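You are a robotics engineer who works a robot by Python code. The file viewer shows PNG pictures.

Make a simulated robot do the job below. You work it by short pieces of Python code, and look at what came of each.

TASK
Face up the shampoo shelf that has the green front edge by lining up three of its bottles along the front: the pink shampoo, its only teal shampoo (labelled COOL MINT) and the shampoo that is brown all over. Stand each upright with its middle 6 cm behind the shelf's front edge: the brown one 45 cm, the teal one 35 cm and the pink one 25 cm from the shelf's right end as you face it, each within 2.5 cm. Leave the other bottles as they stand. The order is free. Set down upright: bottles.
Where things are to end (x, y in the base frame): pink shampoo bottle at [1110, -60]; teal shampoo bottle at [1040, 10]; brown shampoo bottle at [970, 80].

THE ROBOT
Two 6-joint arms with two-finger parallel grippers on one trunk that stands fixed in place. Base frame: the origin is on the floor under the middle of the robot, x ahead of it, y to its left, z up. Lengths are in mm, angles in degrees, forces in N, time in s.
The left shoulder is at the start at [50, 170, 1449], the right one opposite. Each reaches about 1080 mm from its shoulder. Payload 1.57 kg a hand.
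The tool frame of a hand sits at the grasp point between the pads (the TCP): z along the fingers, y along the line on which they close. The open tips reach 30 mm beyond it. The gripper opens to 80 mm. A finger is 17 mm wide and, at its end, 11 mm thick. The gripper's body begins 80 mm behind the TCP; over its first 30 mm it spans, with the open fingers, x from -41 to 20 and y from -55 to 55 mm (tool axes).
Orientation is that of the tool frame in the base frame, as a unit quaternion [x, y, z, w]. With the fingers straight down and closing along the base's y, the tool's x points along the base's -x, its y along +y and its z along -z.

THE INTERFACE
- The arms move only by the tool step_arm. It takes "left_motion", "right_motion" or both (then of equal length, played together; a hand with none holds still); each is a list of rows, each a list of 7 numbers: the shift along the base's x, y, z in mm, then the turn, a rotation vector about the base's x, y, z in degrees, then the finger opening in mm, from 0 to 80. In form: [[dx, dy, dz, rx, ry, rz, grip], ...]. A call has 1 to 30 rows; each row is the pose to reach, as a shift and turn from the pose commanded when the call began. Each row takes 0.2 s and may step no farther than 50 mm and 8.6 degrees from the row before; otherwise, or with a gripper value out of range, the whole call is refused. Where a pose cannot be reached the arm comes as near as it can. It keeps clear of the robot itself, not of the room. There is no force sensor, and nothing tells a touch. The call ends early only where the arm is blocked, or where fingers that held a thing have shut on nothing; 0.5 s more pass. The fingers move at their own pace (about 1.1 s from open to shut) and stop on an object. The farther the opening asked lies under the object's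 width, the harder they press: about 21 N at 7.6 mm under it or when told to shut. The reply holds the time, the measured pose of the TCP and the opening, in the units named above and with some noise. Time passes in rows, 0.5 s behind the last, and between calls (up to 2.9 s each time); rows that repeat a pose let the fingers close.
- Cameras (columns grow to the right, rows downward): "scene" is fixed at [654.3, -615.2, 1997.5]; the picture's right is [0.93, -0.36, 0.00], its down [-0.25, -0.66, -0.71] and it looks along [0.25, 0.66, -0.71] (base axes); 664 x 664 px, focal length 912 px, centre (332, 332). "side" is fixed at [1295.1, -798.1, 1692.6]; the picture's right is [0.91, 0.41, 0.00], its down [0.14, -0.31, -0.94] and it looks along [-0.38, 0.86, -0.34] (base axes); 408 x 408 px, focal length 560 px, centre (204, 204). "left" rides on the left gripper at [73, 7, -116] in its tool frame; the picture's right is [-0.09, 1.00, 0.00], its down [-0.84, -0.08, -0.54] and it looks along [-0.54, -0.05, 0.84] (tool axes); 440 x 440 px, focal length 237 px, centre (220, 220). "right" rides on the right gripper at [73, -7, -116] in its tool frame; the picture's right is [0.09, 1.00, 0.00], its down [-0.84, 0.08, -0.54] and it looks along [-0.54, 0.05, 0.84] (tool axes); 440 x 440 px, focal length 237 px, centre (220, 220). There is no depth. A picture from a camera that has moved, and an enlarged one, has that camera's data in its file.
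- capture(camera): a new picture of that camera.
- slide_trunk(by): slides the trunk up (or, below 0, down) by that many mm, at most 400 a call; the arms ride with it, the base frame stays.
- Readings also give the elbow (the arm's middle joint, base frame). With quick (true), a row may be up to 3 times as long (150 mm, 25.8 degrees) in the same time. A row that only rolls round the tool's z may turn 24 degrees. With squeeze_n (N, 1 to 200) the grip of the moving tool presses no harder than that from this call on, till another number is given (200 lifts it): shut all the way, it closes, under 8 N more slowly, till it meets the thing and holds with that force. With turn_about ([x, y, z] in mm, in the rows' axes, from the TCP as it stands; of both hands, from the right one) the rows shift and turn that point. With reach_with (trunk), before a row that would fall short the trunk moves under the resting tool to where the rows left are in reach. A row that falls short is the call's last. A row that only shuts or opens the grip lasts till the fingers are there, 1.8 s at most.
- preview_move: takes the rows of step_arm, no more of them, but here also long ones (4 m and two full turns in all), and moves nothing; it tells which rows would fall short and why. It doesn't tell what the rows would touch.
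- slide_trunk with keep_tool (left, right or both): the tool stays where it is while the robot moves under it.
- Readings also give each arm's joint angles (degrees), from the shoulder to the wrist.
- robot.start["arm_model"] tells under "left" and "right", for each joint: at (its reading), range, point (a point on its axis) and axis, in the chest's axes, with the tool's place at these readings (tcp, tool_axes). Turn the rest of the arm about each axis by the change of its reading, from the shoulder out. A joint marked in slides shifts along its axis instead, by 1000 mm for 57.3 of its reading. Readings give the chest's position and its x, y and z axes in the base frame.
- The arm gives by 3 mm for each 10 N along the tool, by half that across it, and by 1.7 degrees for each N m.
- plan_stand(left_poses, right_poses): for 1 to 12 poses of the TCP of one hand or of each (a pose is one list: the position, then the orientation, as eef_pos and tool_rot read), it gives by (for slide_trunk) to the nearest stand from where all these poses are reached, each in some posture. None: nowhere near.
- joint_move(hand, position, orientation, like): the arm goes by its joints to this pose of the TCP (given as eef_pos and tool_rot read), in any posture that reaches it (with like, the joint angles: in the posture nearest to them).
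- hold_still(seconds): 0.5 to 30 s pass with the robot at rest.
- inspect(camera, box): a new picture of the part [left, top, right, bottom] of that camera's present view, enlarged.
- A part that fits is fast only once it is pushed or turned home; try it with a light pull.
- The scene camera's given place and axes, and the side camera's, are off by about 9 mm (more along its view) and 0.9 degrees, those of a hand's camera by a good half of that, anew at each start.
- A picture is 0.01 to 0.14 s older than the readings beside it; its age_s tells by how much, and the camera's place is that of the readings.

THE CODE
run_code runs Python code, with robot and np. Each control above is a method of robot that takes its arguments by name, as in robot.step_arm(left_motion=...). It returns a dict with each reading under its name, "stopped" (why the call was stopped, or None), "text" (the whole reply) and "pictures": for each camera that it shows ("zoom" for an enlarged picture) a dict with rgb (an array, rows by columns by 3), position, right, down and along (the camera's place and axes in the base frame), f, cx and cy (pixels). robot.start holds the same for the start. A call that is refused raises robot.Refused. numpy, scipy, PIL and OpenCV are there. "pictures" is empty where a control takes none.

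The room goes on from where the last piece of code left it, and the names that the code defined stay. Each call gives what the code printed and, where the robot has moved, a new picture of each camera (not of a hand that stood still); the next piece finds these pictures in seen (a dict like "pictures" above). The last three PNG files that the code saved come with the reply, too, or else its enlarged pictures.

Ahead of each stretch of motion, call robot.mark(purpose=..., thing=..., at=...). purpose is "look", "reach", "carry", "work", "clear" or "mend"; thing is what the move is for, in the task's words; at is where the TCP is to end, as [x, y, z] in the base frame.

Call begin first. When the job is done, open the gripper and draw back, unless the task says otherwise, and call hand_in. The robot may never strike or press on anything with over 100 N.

Request:
begin()

```text
The code runs in /workdir/runs/start0.
clock: 0.0
left_eef_pos: [794.5, 170.1, 1228.2]
left_tool_rot: [0.0, 1.0, 0.0, 0.0]
left_gripper_width: 80.0
left_joint angles: [0.0, 0.0, 8.4, 11.2, 0.0, -90.0, 0.0]
left_elbow: [693.2, 173.4, 1448.6]
right_eef_pos: [794.2, -169.7, 1228.1]
right_tool_rot: [0.0, 1.0, 0.0, -0.001]
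right_gripper_width: 80.0
right_joint angles: [0.0, 0.0, 8.8, 10.9, 0.0, -90.0, 0.0]
right_elbow: [692.6, -169.3, 1451.1]
trunk travel left (down, up): [-954.0, 16.0]
chest position: [1.8, 1.5, 1448.8]
chest axes: [[1.0, 0.0, -0.0009], [0.0, 1.0, 0.0], [0.0009, 0.0, 1.0]]
at 0 s; pictures: scene, right, left, side
```

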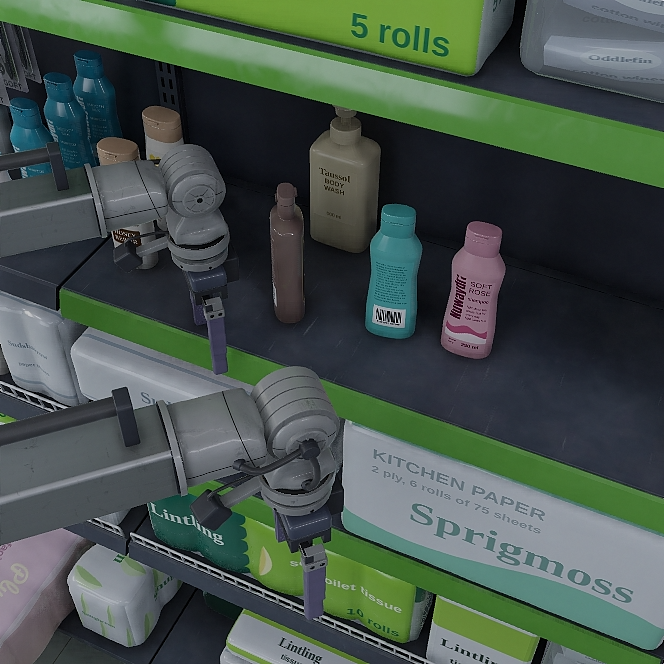

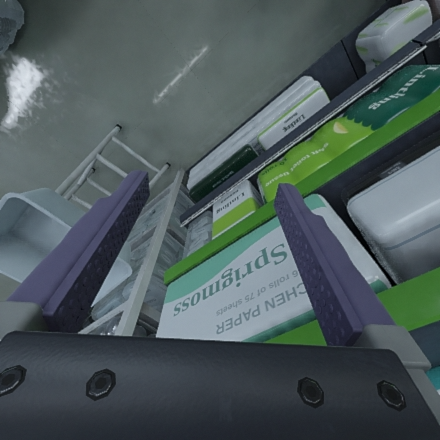

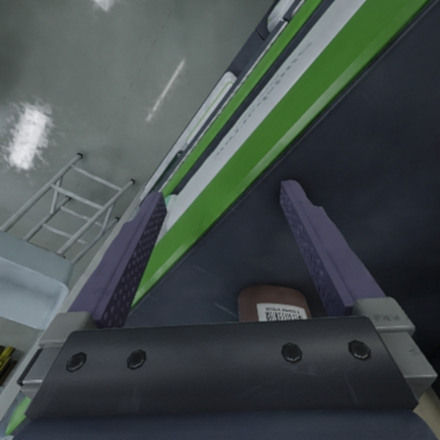

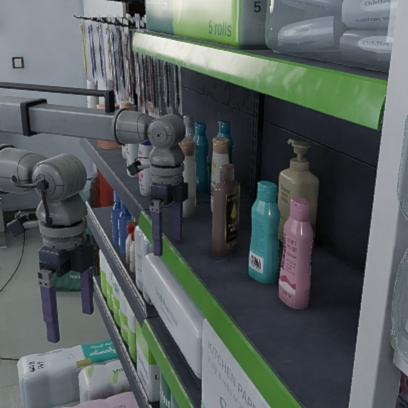

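```python
import json
print({k:(v if k not in ('pictures','text') else None) for k,v in robot.start.items()})
for c,p in robot.start['pictures'].items():
    print(c,{k:v for k,v in p.items() if k!='rgb'})
from PIL import Image
r1=robot.inspect(camera='scene',box=[230,90,530,390])
r2=robot.inspect(camera='side',box=[170,120,370,320])
Image.fromarray(r1['pictures']['zoom']['rgb']).save('a.png')
Image.fromarray(r2['pictures']['zoom']['rgb']).save('b.png')
for r in (r1,r2): print({k:v for k,v in r['pictures']['zoom'].items() if k!='rgb'}, r['pictures']['zoom']['rgb'].shape)
```

```text
{'stopped': None, 'text': None, 'clock': 0.0, 'left_eef_pos': [794.5, 170.1, 1228.2], 'left_tool_rot': [0.0, 1.0, 0.0, 0.0], 'left_gripper_width': 80.0, 'left_joint angles': [0.0, 0.0, 8.4, 11.2, 0.0, -90.0, 0.0], 'left_elbow': [693.2, 173.4, 1448.6], 'right_eef_pos': [794.2, -169.7, 1228.1], 'right_tool_rot': [0.0, 1.0, 0.0, -0.001], 'right_gripper_width': 80.0, 'right_joint angles': [0.0, 0.0, 8.8, 10.9, 0.0, -90.0, 0.0], 'right_elbow': [692.6, -169.3, 1451.1], 'trunk travel left (down, up)': [-954.0, 16.0], 'chest position': [1.8, 1.5, 1448.8], 'chest axes': [[1.0, 0.0, -0.0009], [0.0, 1.0, 0.0], [0.0009, 0.0, 1.0]], 'pictures': None, 'arm_model': {'left': {'at': [0.0, 0.0, 8.39, 11.24, 0.0, -90.01, 0.0], 'range': [[-107.0, 107.0], [0.0, 0.0], [0.0, 14.0], [0.0, 14.0], [-164.0, 164.0], [-115.0, 115.0], [-172.0, 172.0]], 'point': [[48.8, 170.0, -109.3], [48.7, 170.0, 0.7], [475.1, 170.0, 1.1], [691.2, 170.0, 1.3], [691.2, 170.0, 1.3], [791.2, 170.0, 1.4], [791.3, 170.0, -63.6]], 'axis': [[-0.0009, 0.0, 1.0], [0.0, 0.0, 0.0], [1.0, 0.0, 0.0009], [1.0, 0.0, 0.0009], [-1.0, 0.0, -0.0009], [0.0, -1.0, 0.0], [-0.0008, 0.0, 1.0]], 'slides': [False, False, True, True, False, False, False], 'tcp':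 [791.4, 170.0, -218.6], 'tool_axes': [[-1.0, 0.0, -0.0008], [0.0, 1.0, 0.0], [0.0008, 0.0, -1.0]]}, 'right': {'at': [0.0, 0.0, 8.77, 10.86, 0.0, -90.0, 0.0], 'range': [[-107.0, 107.0], [0.0, 0.0], [0.0, 14.0], [0.0, 14.0], [-164.0, 164.0], [-115.0, 115.0], [-172.0, 172.0]], 'point': [[48.8, -170.0, -109.3], [48.7, -170.0, 0.7], [481.8, -170.0, 1.1], [691.2, -170.0, 1.3], [691.2, -170.0, 1.3], [791.2, -170.0, 1.4], [791.3, -170.0, -63.6]], 'axis': [[0.0009, 0.0, -1.0], [0.0, 0.0, 0.0], [1.0, 0.0, 0.0009], [1.0, 0.0, 0.0009], [1.0, 0.0, 0.0009], [0.0, -1.0, 0.0001], [0.0009, -0.0001, -1.0]], 'slides': [False, False, True, True, False, False, False], 'tcp': [791.4, -170.1, -218.6], 'tool_axes': [[-1.0, 0.0001, -0.0009], [0.0001, 1.0, -0.0001], [0.0009, -0.0001, -1.0]]}}}
scene {'position': array([ 654.3, -615.2, 1997.5]), 'right': array([ 0.9347, -0.3554,  0.    ]), 'down': array([-0.2511, -0.6604, -0.7077]), 'along': array([ 0.2515,  0.6615, -0.7065]), 'f': 912.2, 'cx': 332.0, 'cy': 332.0, 'age_s': 0.046}
right {'position': array([ 720.4, -176. , 1343.6]), 'right': array([-9.140e-02,  9.959e-01, -6.000e-04]), 'down': array([0.8365, 0.0772, 0.5424]), 'along': array([ 0.5402,  0.0491, -0.8401]), 'f': 236.6, 'cx': 220.0, 'cy': 220.0, 'age_s': 0.025}
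left {'position': array([ 722.1,  178.3, 1342.7]), 'right': array([9.150e-02, 9.959e-01, 8.000e-04]), 'down': array([ 0.8381, -0.0774,  0.5401]), 'along': array([ 0.5379, -0.0488, -0.8416]), 'f': 236.6, 'cx': 220.0, 'cy': 220.0, 'age_s': 0.019}
side {'position': array([1295.1, -798.1, 1692.6]), 'right': array([0.9123, 0.4096, 0.    ]), 'down': array([ 0.1406, -0.313 , -0.9393]), 'along': array([-0.3848,  0.8569, -0.3431]), 'f': 560.5, 'cx': 204.0, 'cy': 204.0, 'age_s': 0.018}
{'position': array([ 654.3, -615.2, 1997.5]), 'right': array([ 0.9347, -0.3554,  0.    ]), 'down': array([-0.2511, -0.6604, -0.7077]), 'along': array([ 0.2515,  0.6615, -0.7065]), 'f': 2018.9, 'cx': 225.8, 'cy': 535.6, 'age_s': 0.046} (664, 664, 3)
{'position': array([1295.1, -798.1, 1692.6]), 'right': array([0.9123, 0.4096, 0.    ]), 'down': array([ 0.1406, -0.313 , -0.9393]), 'along': array([-0.3848,  0.8569, -0.3431]), 'f': 1143.4, 'cx': 69.4, 'cy': 171.4, 'age_s': 0.018} (408, 408, 3)
at 0 s; pictures: a.png, b.png
```

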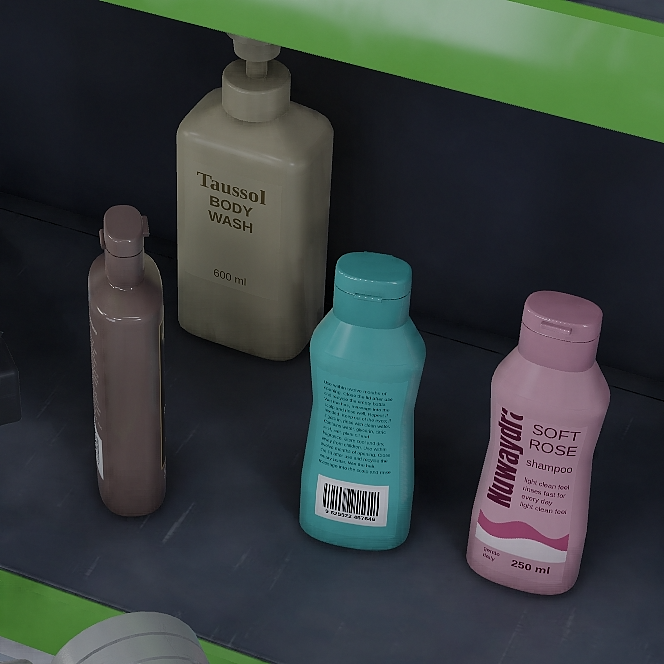

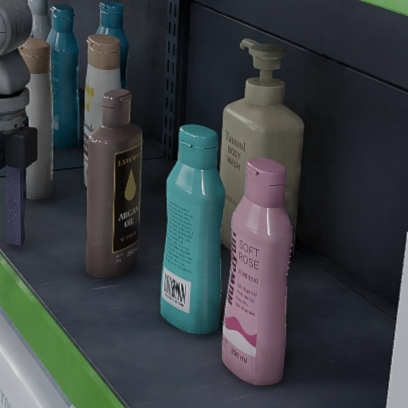

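```python
def ray(p,u,v):
    d=np.array(p['along'])+np.array(p['right'])*(u-p['cx'])/p['f']+np.array(p['down'])*(v-p['cy'])/p['f']
    return np.array(p['position'],float),d/np.linalg.norm(d)
def tri(*rs):
    A=np.zeros((3,3));b=np.zeros(3)
    for o,d in rs:
        M=np.eye(3)-np.outer(d,d);A+=M;b+=M@o
    x=np.linalg.solve(A,b)
    return x,[round(float(np.linalg.norm(np.cross(x-o,d))),1) for o,d in rs]
def onz(p,u,v,z):
    o,d=ray(p,u,v);return o+d*(z-o[2])/d[2]
def proj(p,X):
    d=np.array(X,float)-p['position'];z=d@p['along']
    return np.array([p['cx']+p['f']*(d@p['right'])/z,p['cy']+p['f']*(d@p['down'])/z])
P0=robot.start['pictures']
z1=r1['pictures']['zoom'];z2=r2['pictures']['zoom']
for n,a,b in [('brown',(123,216),(117,94)),('teal',(373,266),(198,131)),('pink',(563,307),(265,166))]:
    print(n,tri(ray(z1,*a),ray(z2,*b)))
def zoom(cam,box,name=None):
    p=robot.inspect(camera=cam,box=box)['pictures']['zoom']
    if name: Image.fromarray(p['rgb']).save(name)
    return p
za=zoom('scene',[0,60,330,390],'a.png')
zb=zoom('side',[0,130,230,360],'b.png')
zc=zoom('side',[100,0,408,308],'c.png')
```

```text
brown (array([ 903.46148946,  188.67898795, 1386.09468694]), [1.8, 1.8])
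teal (array([1009.0209607 ,  111.41191398, 1383.72070508]), [0.5, 0.5])
pink (array([1084.37060887,   52.02864604, 1381.43250015]), [1.2, 1.2])
at 0 s; pictures: a.png, b.png, c.png
```

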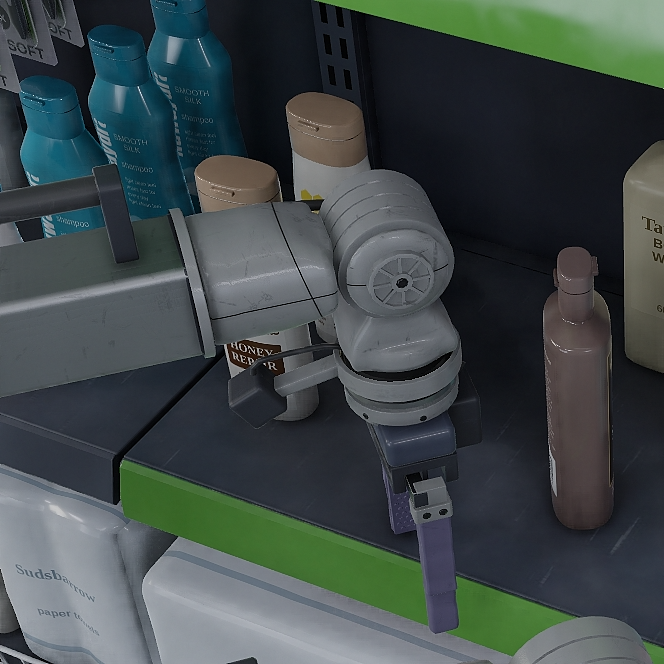

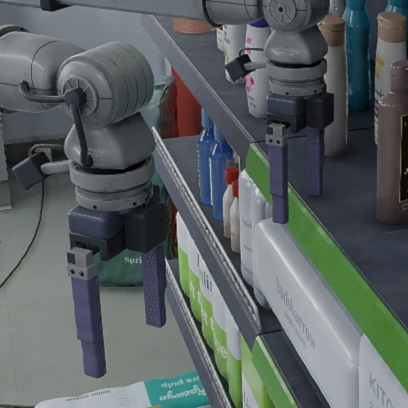

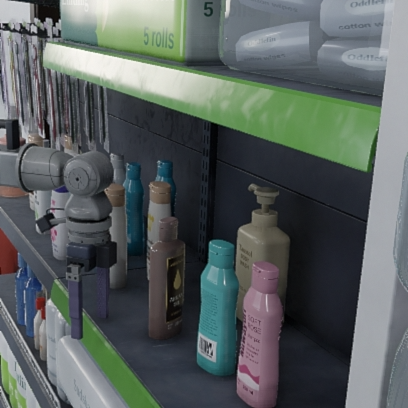

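```python
from PIL import ImageDraw
def overlay(p,pts,scale=1,lines=()):
    im=Image.fromarray(p['rgb']).convert('RGB')
    if scale!=1: im=im.resize((int(im.width*scale),int(im.height*scale)),Image.LANCZOS)
    d=ImageDraw.Draw(im)
    for X in pts:
        u,v=proj(p,X)*scale
        d.ellipse([u-2,v-2,u+2,v+2],outline='red')
    for L in lines:
        d.line([tuple(proj(p,X)*scale) for X in L],fill='yellow')
    return im
tips=[]
for c in ([794.5,170.1,1198.2],[794.2,-169.7,1198.1]):
    for dy in (-51,-40,40,51):
        for dx in (-8.5,8.5):
            tips.append(np.array(c)+[dx,dy,0])
q1=zoom('scene',[160,275,270,385]);q2=zoom('scene',[260,520,370,630])
q3=zoom('side',[130,190,200,260]);q4=zoom('side',[30,275,105,350])
def montage(ims,name,cols=2):
    w=max(i.width for i in ims);h=max(i.height for i in ims)
    rows=(len(ims)+cols-1)//cols
    M=Image.new('RGB',(w*cols,h*rows))
    for k,i in enumerate(ims): M.paste(i,((k%cols)*w,(k//cols)*h))
    M.save(name)
montage([overlay(q1,tips),overlay(q2,tips)],'a.png')
montage([overlay(q3,tips,1.5),overlay(q4,tips,1.5)],'b.png')
print('corner',tri(ray(za,121,461),ray(zb,251,144)))
```

```text
corner (array([ 633.86049989,  310.76452034, 1210.12651594]), [5.8, 5.8])
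at 0 s; pictures: a.png, b.png
```

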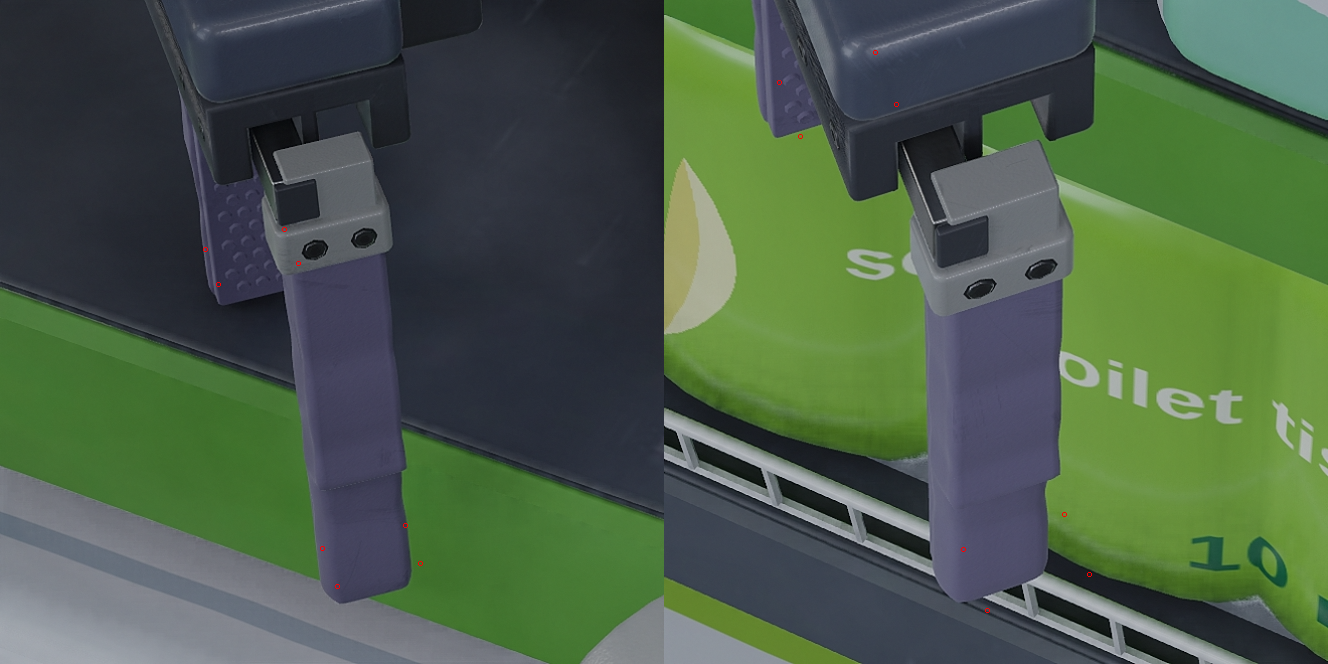

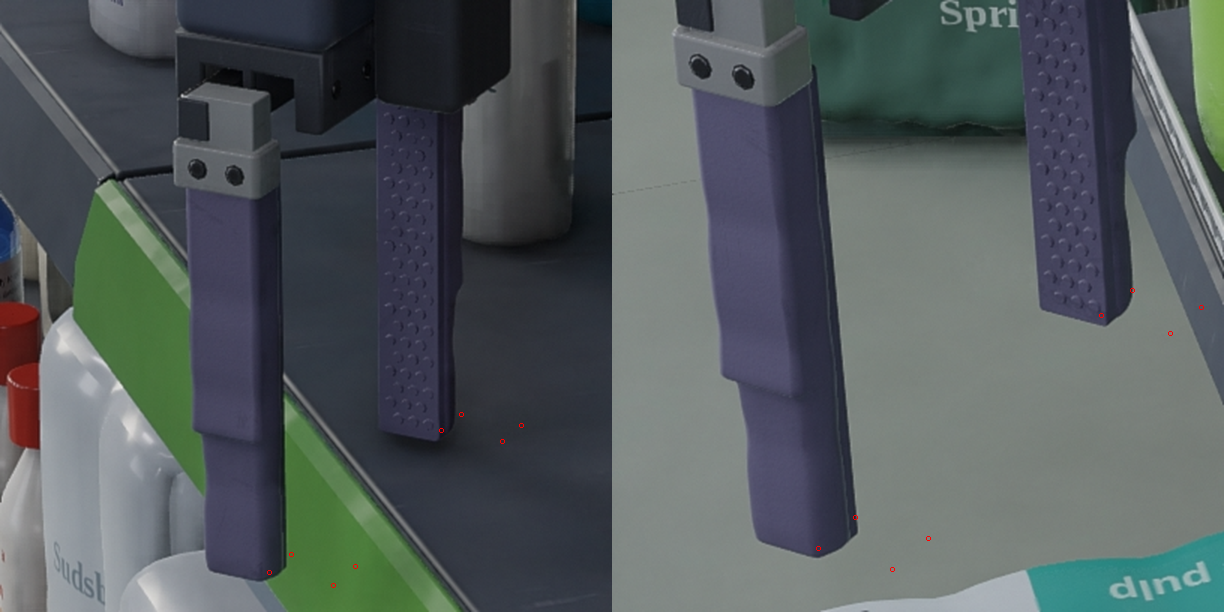

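```python
sb=zoom('scene',[205,170,370,335]);st=zoom('scene',[315,190,475,350]);sp=zoom('scene',[395,210,555,370])
db=zoom('side',[175,158,280,263]);dt=zoom('side',[208,175,323,290]);dp=zoom('side',[237,193,357,313])
def grid(p,scale=1,step=50):
    im=overlay(p,[],scale);d=ImageDraw.Draw(im)
    n=p['rgb'].shape[0]
    for k in range(0,n,step):
        d.text((k*scale+1,0),str(k),fill='yellow');d.text((0,k*scale+1),str(k),fill='yellow')
        for j in range(0,n,step):
            d.line([k*scale-2,j*scale,k*scale+2,j*scale],fill='yellow');d.line([k*scale,j*scale-2,k*scale,j*scale+2],fill='yellow')
    return im
def bright(p,g=0.7):
    q=dict(p);q['rgb']=(255*(p['rgb']/255.)**g).astype(np.uint8);return q
montage([grid(bright(sb),1.2),grid(bright(db),2)],'a.png')
montage([grid(bright(st),1.2),grid(bright(dt),2)],'b.png')
montage([grid(bright(sp),1.2),grid(bright(dp),2)],'c.png')
```

```text
at 0 s; pictures: a.png, b.png, c.png
```

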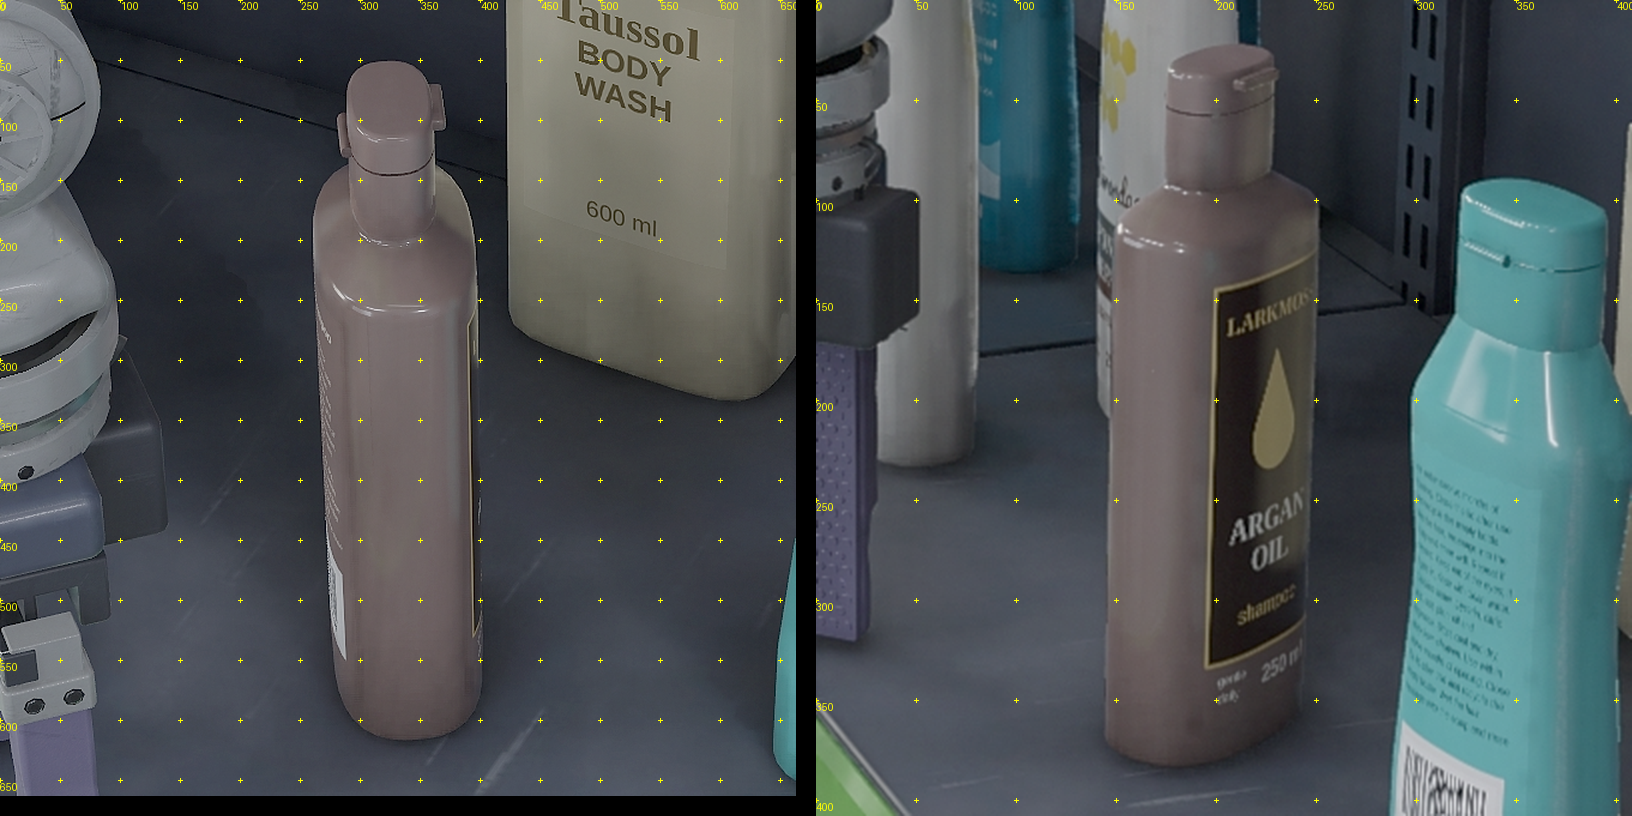

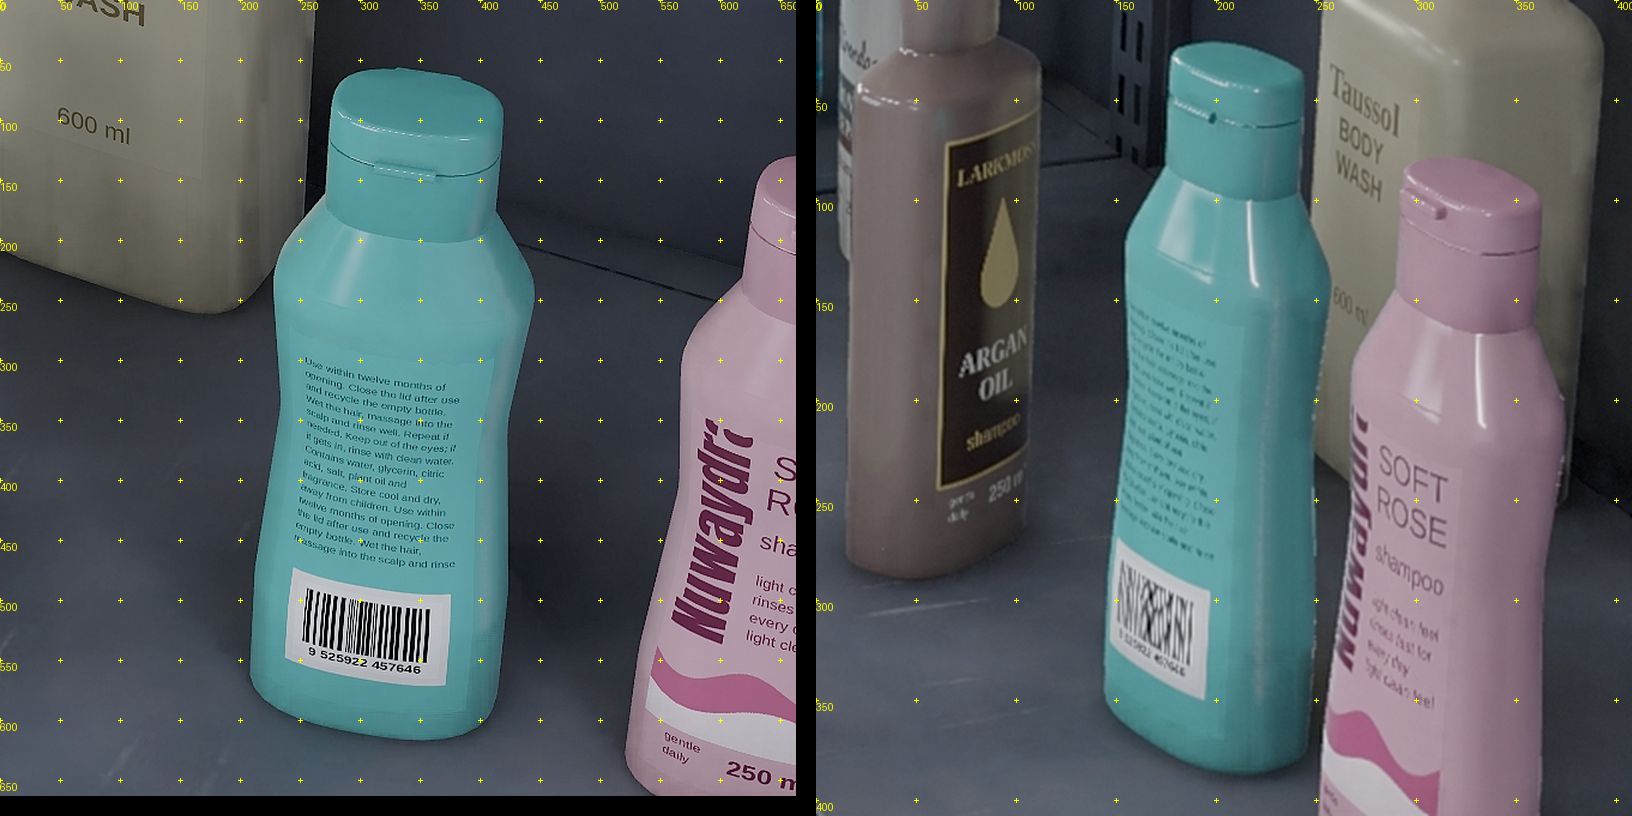

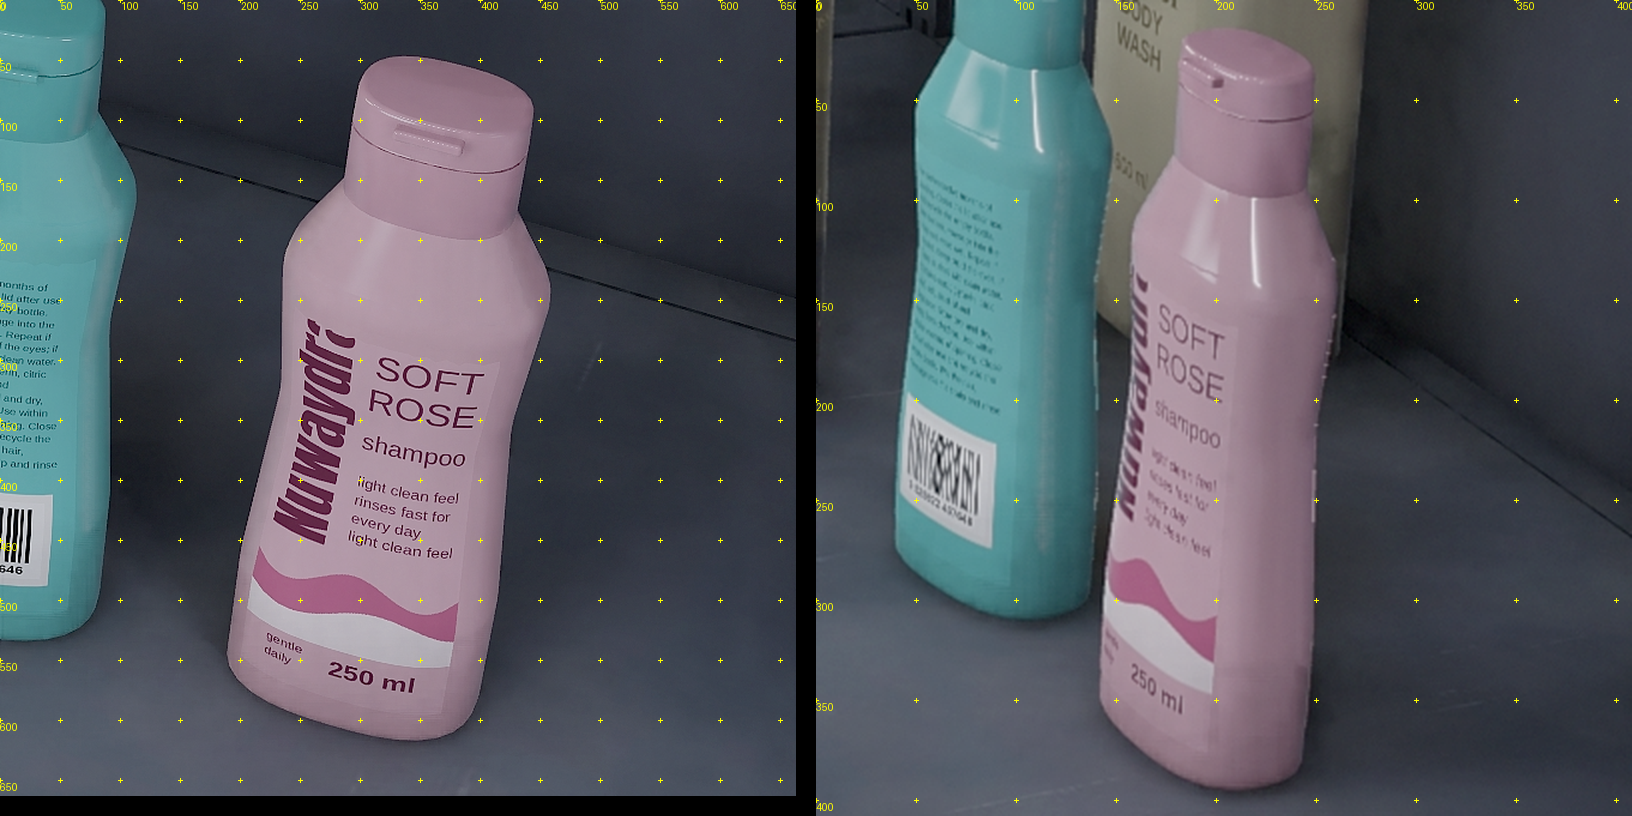

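```python
from scipy.spatial.transform import Rotation as Rot
from scipy.optimize import least_squares
def S(p,u,v): return (p,u/1.2,v/1.2)
def D(p,u,v): return (p,(u-816)/2,v/2)
common={
'b_lt':(S(sb,469,322),D(db,1216,290)),'b_lb':(S(sb,474,636),D(db,1207,668)),'b_top':(S(sb,388,98),D(db,1220,62)),
't_tl':(S(st,293,568),D(dt,1117,538)),'t_tr':(S(st,451,595),D(dt,1210,591)),'t_br':(S(st,446,686),D(dt,1204,700)),'t_bl':(S(st,285,657),D(dt,1112,640)),'t_top':(S(st,418,101),D(dt,1237,62)),
'p_top':(S(sp,447,92),D(dp,1248,52)),'p_w1':(S(sp,453,667),D(dp,1213,695)),'p_w2':(S(sp,458,602),D(dp,1217,615)),'p_tab':(S(sp,463,148),D(dp,1221,81)),
'corner':((za,121,461),(q3,98/1.5,186/1.5))}
knownS=[((786,210.1,1198.2),(q1,221,304),1),((786,121,1199.5),(q1,338,602),2),((803,121,1199.5),(q1,411,587),2),
((785.7,-129.7,1198.1),(q2,112,137),1),((785.7,-219,1199.5),(q2,293,602),2),((802.7,-219,1199.5),(q2,382,578),2)]
knownD=[((786,210.1,1198.2),(q3,379/1.5,431/1.5),1),((803,210.1,1198.2),(q3,438/1.5,441/1.5),1),((786,121,1199),(q3,207/1.5,571/1.5),2),((803,121,1199),(q3,268/1.5,581/1.5),2),
((785.7,-129.7,1198.1),(q4,428/1.5,309/1.5),1),((802.7,-129.7,1198.1),(q4,494/1.5,325/1.5),1),((802.7,-209.7,1198.1),(q4,245/1.5,531/1.5),1),((802.7,-219,1199),(q4,210/1.5,557/1.5),2)]
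def corr(p,c):
    q=dict(p);R=Rot.from_rotvec(np.radians(c[3:6]))
    q['position']=np.array(p['position'])+c[:3]
    for k in ('right','down','along'): q[k]=R.apply(np.array(p[k]))
    return q
names=list(common)
X0=np.array([tri(ray(*common[n][0]),ray(*common[n][1]))[0] for n in names])
def err(ob,c,X,s=1):
    p,u,v=ob;q=corr(p,c);return (proj(q,X)-[u,v])/p['f']*1000/(0.6*s)
def res(x):
    cs,cd=x[:6],x[6:12];X=x[12:].reshape(-1,3);r=[]
    for n,Xi in zip(names,X):
        s=2 if ('top' in n or n=='corner') else 1
        r+=list(err(common[n][0],cs,Xi,s))+list(err(common[n][1],cd,Xi,s))
    for K,ob,s in knownS: r+=list(err(ob,cs,K,s))
    for K,ob,s in knownD: r+=list(err(ob,cd,K,s))
    for c in (cs,cd): r+=list(c[:3]/7)+list(c[3:]/0.55)
    i,j=names.index('b_lt'),names.index('b_lb')
    r+=list((X[i,:2]-X[j,:2])/0.5)
    return np.array(r)
sol=least_squares(res,np.r_[np.zeros(12),X0.ravel()])
CS,CD=sol.x[:6],sol.x[6:12];print(CS.round(2),CD.round(2),sol.cost)
XX=dict(zip(names,sol.x[12:].reshape(-1,3)))
cov=np.linalg.inv(sol.jac.T@sol.jac);sd=np.sqrt(np.diag(cov))[12:].reshape(-1,3)
for n,s in zip(names,sd): print(n,XX[n].round(1),s.round(1))
print(sol.fun.round(1))
e1=zoom('scene',[40,250,200,410]);e2=zoom('scene',[504,420,664,580])
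montage([grid(bright(e1),1.2),grid(bright(e2),1.2)],'a.png')
e3=zoom('side',[115,10,215,110]);e4=zoom('side',[300,50,400,150])
montage([grid(e3,2),grid(e4,2)],'b.png')
montage([grid(bright(P0['scene']),1.5),grid(bright(P0['side']),2.4)],'c.png')
```

```text
[ -0.27 -10.19  12.31   0.05  -0.48   0.53] [ 0.02 -0.8  -7.17  0.51 -0.31 -0.6 ] 20.445294096180657
b_lt [ 919.5  180.5 1328.4] [0.8 1.5 1.1]
b_lb [ 919.5  180.5 1223.5] [0.7 1.5 1.2]
b_top [ 909.   206.8 1380.3] [1.3 2.9 1.8]
t_tl [ 992.2  124.3 1245.4] [0.8 1.7 1.4]
t_tr [1025.1  102.2 1245.7] [0.9 1.7 1.5]
t_br [1025.3  101.1 1215. ] [0.9 1.6 1.5]
t_bl [ 991.6  124.9 1214.8] [0.8 1.6 1.4]
t_top [1018.   126.5 1381. ] [1.4 2.7 1.9]
p_top [1094.8   64.4 1380.3] [1.5 2.6 2. ]
p_w1 [1104.2   36.  1221.1] [1.1 1.7 1.8]
p_w2 [1103.3   37.5 1242.4] [1.1 1.7 1.8]
p_tab [1092.    49.7 1376.8] [1.3 2.  1.7]
corner [ 633.1  339.3 1196.6] [1.6 3.8 2.7]
[-0.2  0.1  0.  -0.1  0.2 -0.1  0.   0.1  0.  -0.  -0.   0.  -0.1  0.2
  0.1 -0.1  0.  -0.1 -0.1  0.1 -0.   0.1  0.1 -0.1  0.  -0.2 -0.1  0.1
  0.1 -0.2 -0.1  0.1 -0.   0.   0.  -0.  -0.1  0.4  0.3 -0.3 -0.1  0.3
  0.2 -0.2  0.3 -0.7 -0.4  0.5 -0.1  0.5  0.4 -0.4  0.1  0.4 -1.  -1.2
  0.4 -2.2  0.4  2.2 -1.  -0.4  0.8 -1.9 -0.2 -0.   0.5  0.4  0.2 -1.1
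  0.8 -0.6 -1.9  0.1 -0.4  0.8  0.9 -0.   1.1 -0.8 -0.  -1.5  1.8  0.1
 -0.9  1.   0.  -0.1 -1.   0.9 -0.6 -1.1  0.1 -0. ]
at 0 s; pictures: a.png, b.png, c.png
```

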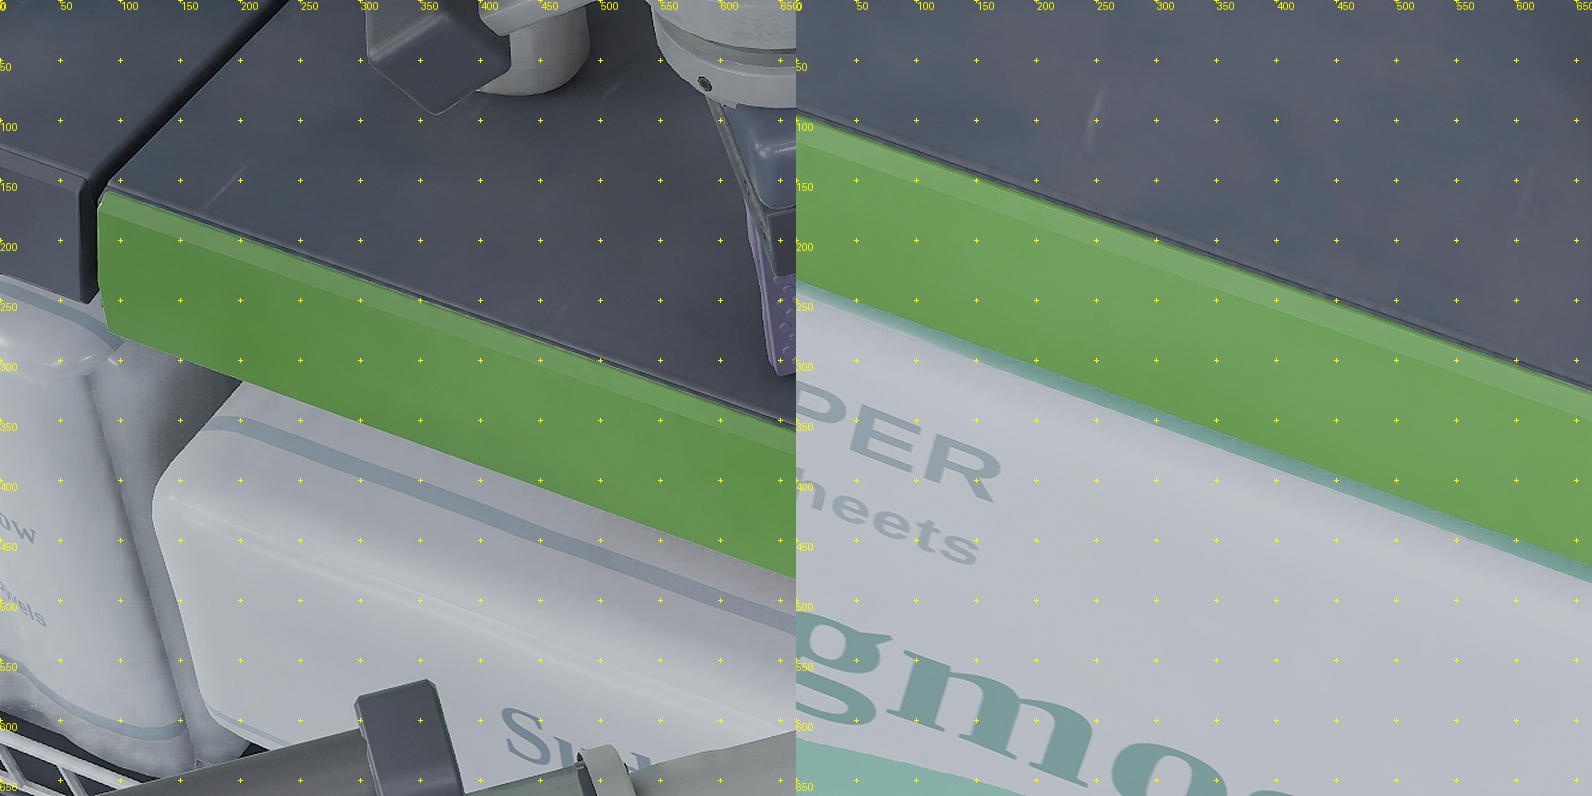

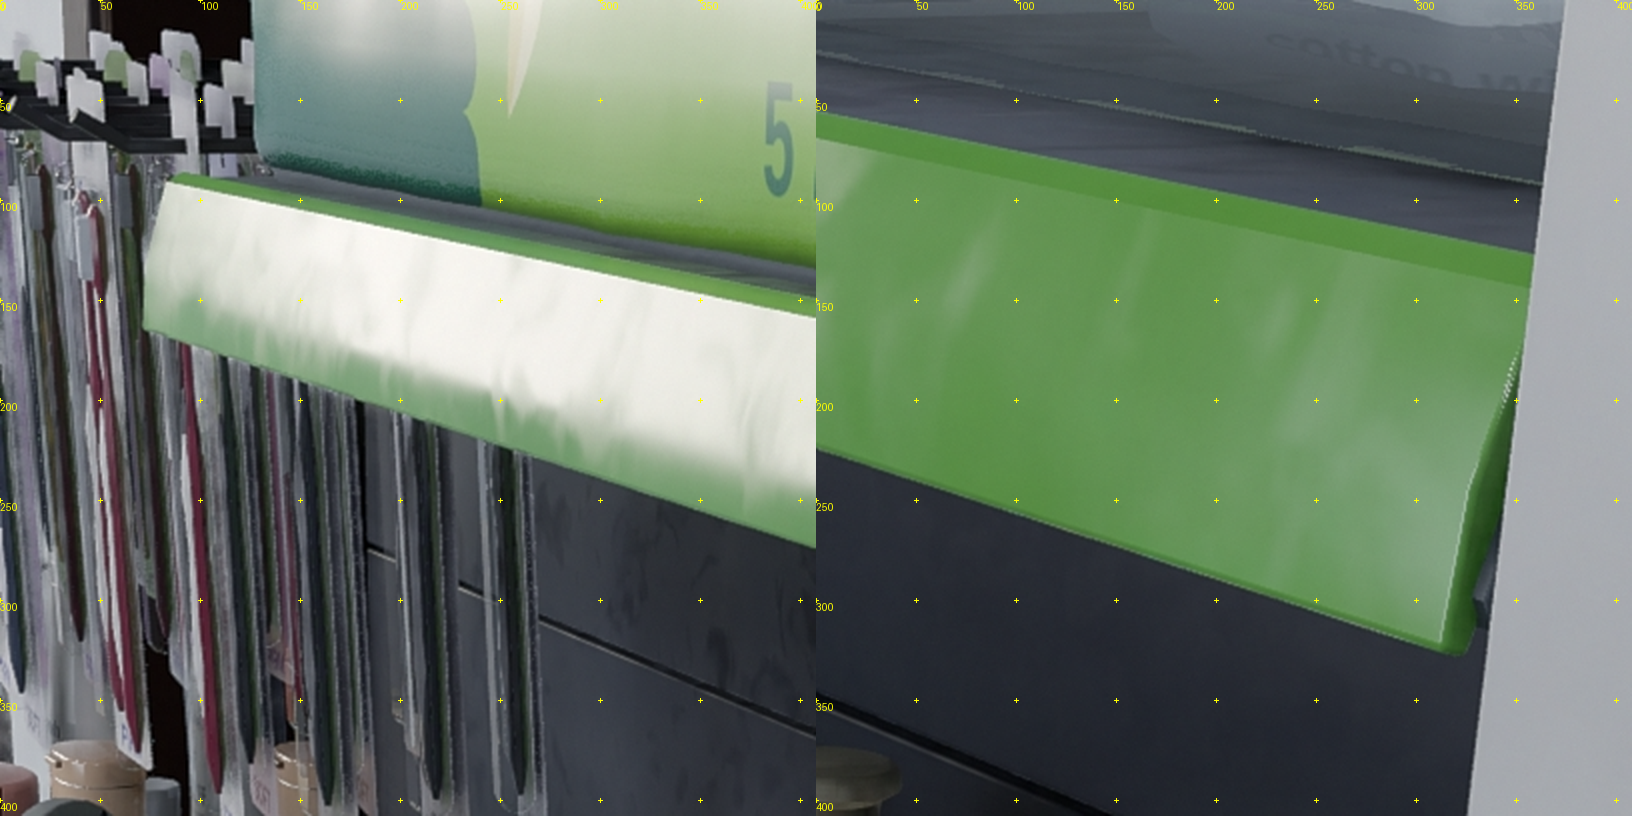

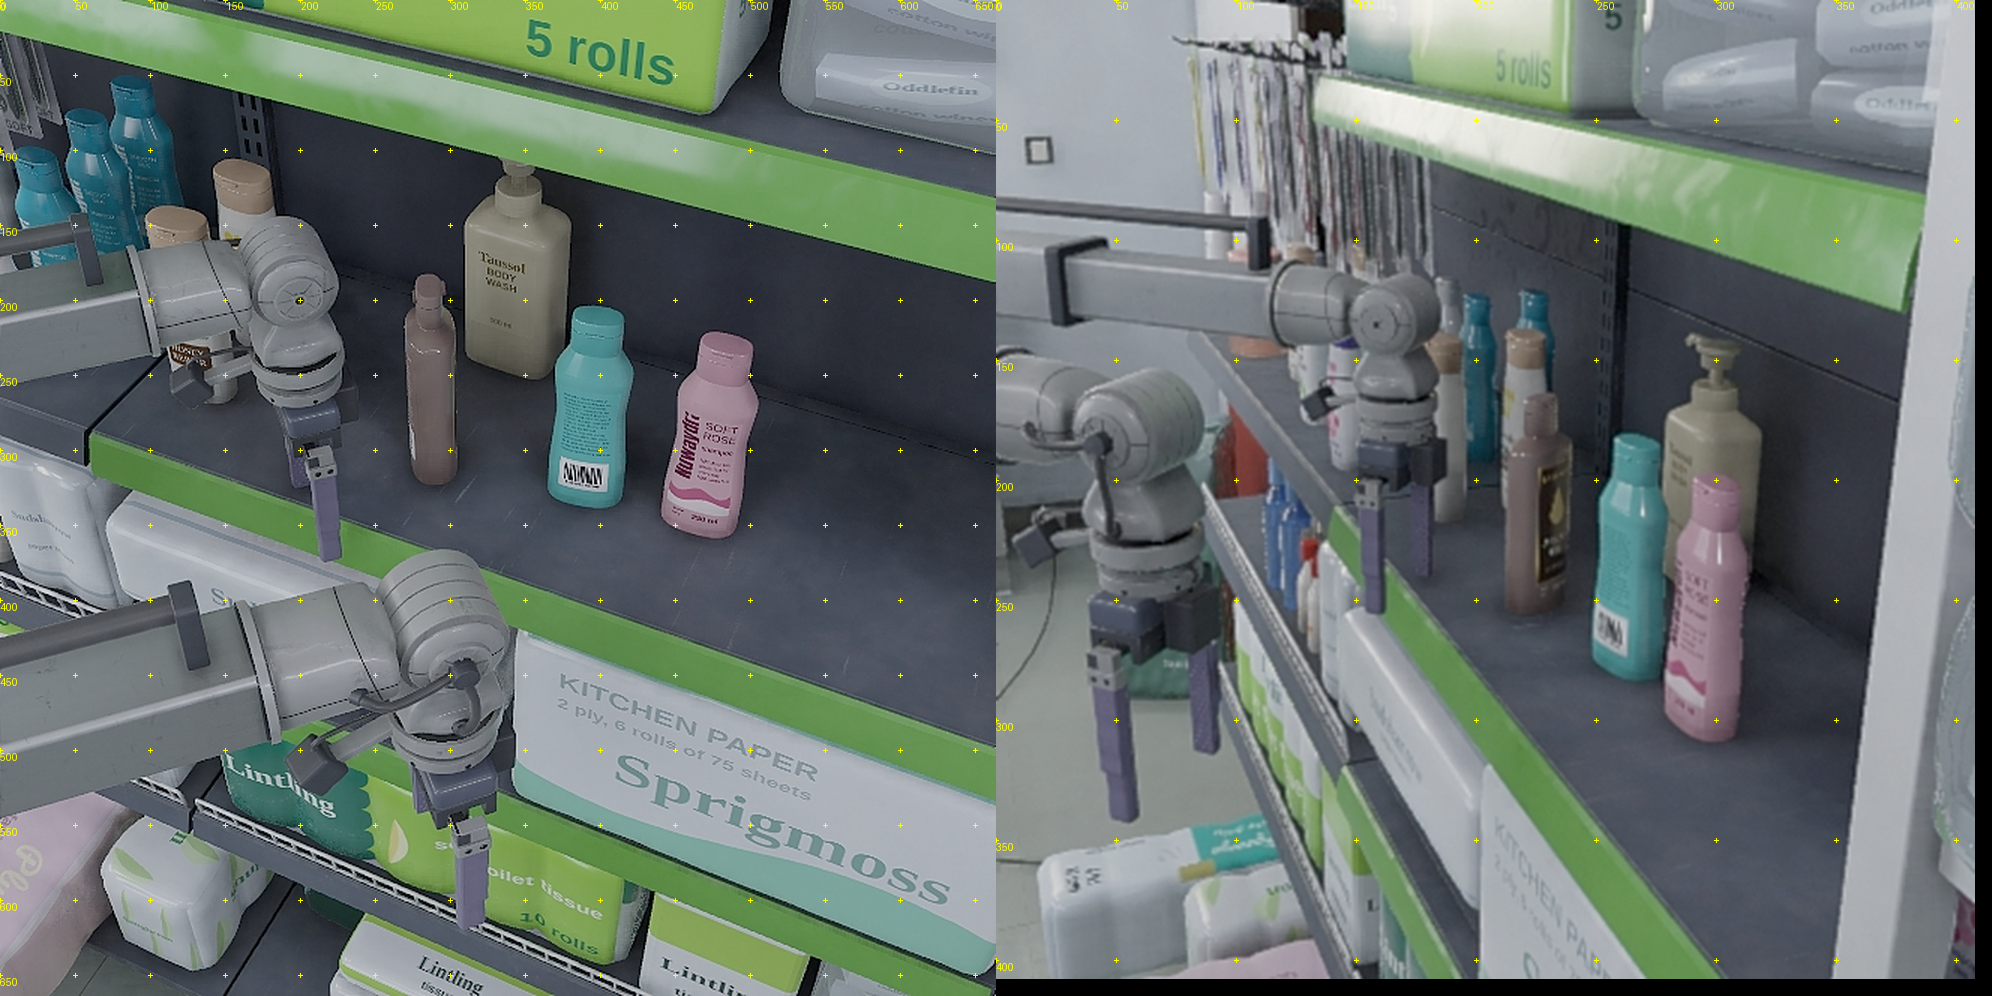

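```python
cS=lambda p:corr(p,CS); cD=lambda p:corr(p,CD)
def plane(r1_,r2_):
    n=np.cross(r1_[1],r2_[1]);n/=np.linalg.norm(n);return n,n@r1_[0]
def hit(r,pl): return r[0]+r[1]*(pl[1]-pl[0]@r[0])/(pl[0]@r[1])
# lower shelf top of green
ra=ray(cS(e1),107/1.2,191/1.2);rb=ray(cS(e2),(1591-796)/1.2,392/1.2)
pl=plane(ray(cD(q3),111/1.5,181/1.5),ray(cD(P0['side']),(1722-996)/2.4,978/2.4))
print('edge',hit(ra,pl),hit(rb,pl))
# upper shelf bottom
pl=plane(ray(cS(P0['scene']),0,38/1.5),ray(cS(P0['scene']),995/1.5,281/1.5))
print('upper bottom',hit(ray(cD(e3),144/2,329/2),pl),hit(ray(cD(e4),(1450-816)/2,655/2),pl))
pl=plane(ray(cS(P0['scene']),150/1.5,0),ray(cS(P0['scene']),995/1.5,192/1.5))
print('upper top',hit(ray(cD(e3),180/2,173/2),pl),hit(ray(cD(e4),(1533-816)/2,255/2),pl))
for n,a,b in [('honey front',(236,172),(1446,337)),('honey back',(325,109),(1524,334))]:
    print(n,tri(ray(cS(za),*a),ray(cD(P0['side']),(b[0]-996)/2.4,b[1]/2.4)))
print('wash',tri(ray(cS(z1),257,75),ray(cD(z2),266,81)))
for z in (1190,1195):
  print(z,'wash base',onz(cS(z1),180,328,z),onz(cS(z1),285,360,z),onz(cS(z1),322,335,z))
  print('back',onz(cS(sp),550/1.2,268/1.2,z),onz(cS(sb),100/1.2,63/1.2,z))
  print('edge',onz(cS(e1),110/1.2,183/1.2,z),onz(cS(e2),(1591-796)/1.2,383/1.2,z))
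# silhouettes fit
def ring(c,yaw,a,b,z,n=2.8,N=120):
    t=np.linspace(0,2*np.pi,N+1)
    x=a*np.sign(np.cos(t))*abs(np.cos(t))**(2/n);y=b*np.sign(np.sin(t))*abs(np.sin(t))**(2/n)
    cy,sy=np.cos(np.radians(yaw)),np.sin(np.radians(yaw))
    return np.c_[c[0]+x*cy-y*sy,c[1]+x*sy+y*cy,np.full(N+1,z)]
B={'b':((909,206.8),72),'t':((1018,126.5),-34.5),'p':((1094.8,64.4),-40)}
ims=[]
for k,(ps,pd) in {'b':(sb,db),'t':(st,dt),'p':(sp,dp)}.items():
    c,yaw=B[k]
    L=[ring(c,yaw,29,19,1197),ring(c,yaw,29,19,1342),ring(c,yaw,15,10,1379)] if k=='b' else [ring(c,yaw,33,19,1197),ring(c,yaw,29,17,1290),ring(c,yaw,32,19,1325),ring(c,yaw,20.5,13,1379)]
    montage([overlay(bright(cS(ps)),[],1.2,L),overlay(bright(cD(pd)),[],2,L)],k+'_.png')
```

```text
edge [ 635.32665203  343.96858932 1194.40582708] [1189.45796553 -218.05087723 1198.82348742]
upper bottom [ 672.22771176  255.94344985 1590.73908986] [1239.63667352 -273.69676662 1577.62458195]
upper top [ 649.72686247  315.56218044 1626.26067491] [1241.31842344 -251.73732387 1619.20423902]
honey front (array([ 744.52796708,  369.05384445, 1379.58584687]), [1.9, 1.9])
honey back (array([ 809.91876645,  415.02052483, 1381.38834091]), [0.4, 0.4])
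wash (array([1028.34432589,  320.30889694, 1378.53997566]), [1.0, 1.0])
1190 wash base [ 984.83592704  336.59555338 1190.        ] [1036.70003392  283.86487193 1190.        ] [1068.20241765  299.08637799 1190.        ]
back [1219.06094545  192.75057779 1190.        ] [ 906.13148996  506.68083864 1190.        ]
edge [ 636.46199874  352.17596465 1190.        ] [1196.6698722  -211.62412125 1190.        ]
1195 wash base [ 982.81833364  330.72843268 1195.        ] [1034.36612301  278.31935394 1195.        ] [1065.67637473  293.44802453 1195.        ]
back [1215.61482125  187.76076292 1195.        ] [ 904.59391237  499.77637329 1195.        ]
edge [ 636.56912663  346.21381952 1195.        ] [1193.36031043 -214.14766794 1195.        ]
at 0 s; pictures: b_.png, t_.png, p_.png
```

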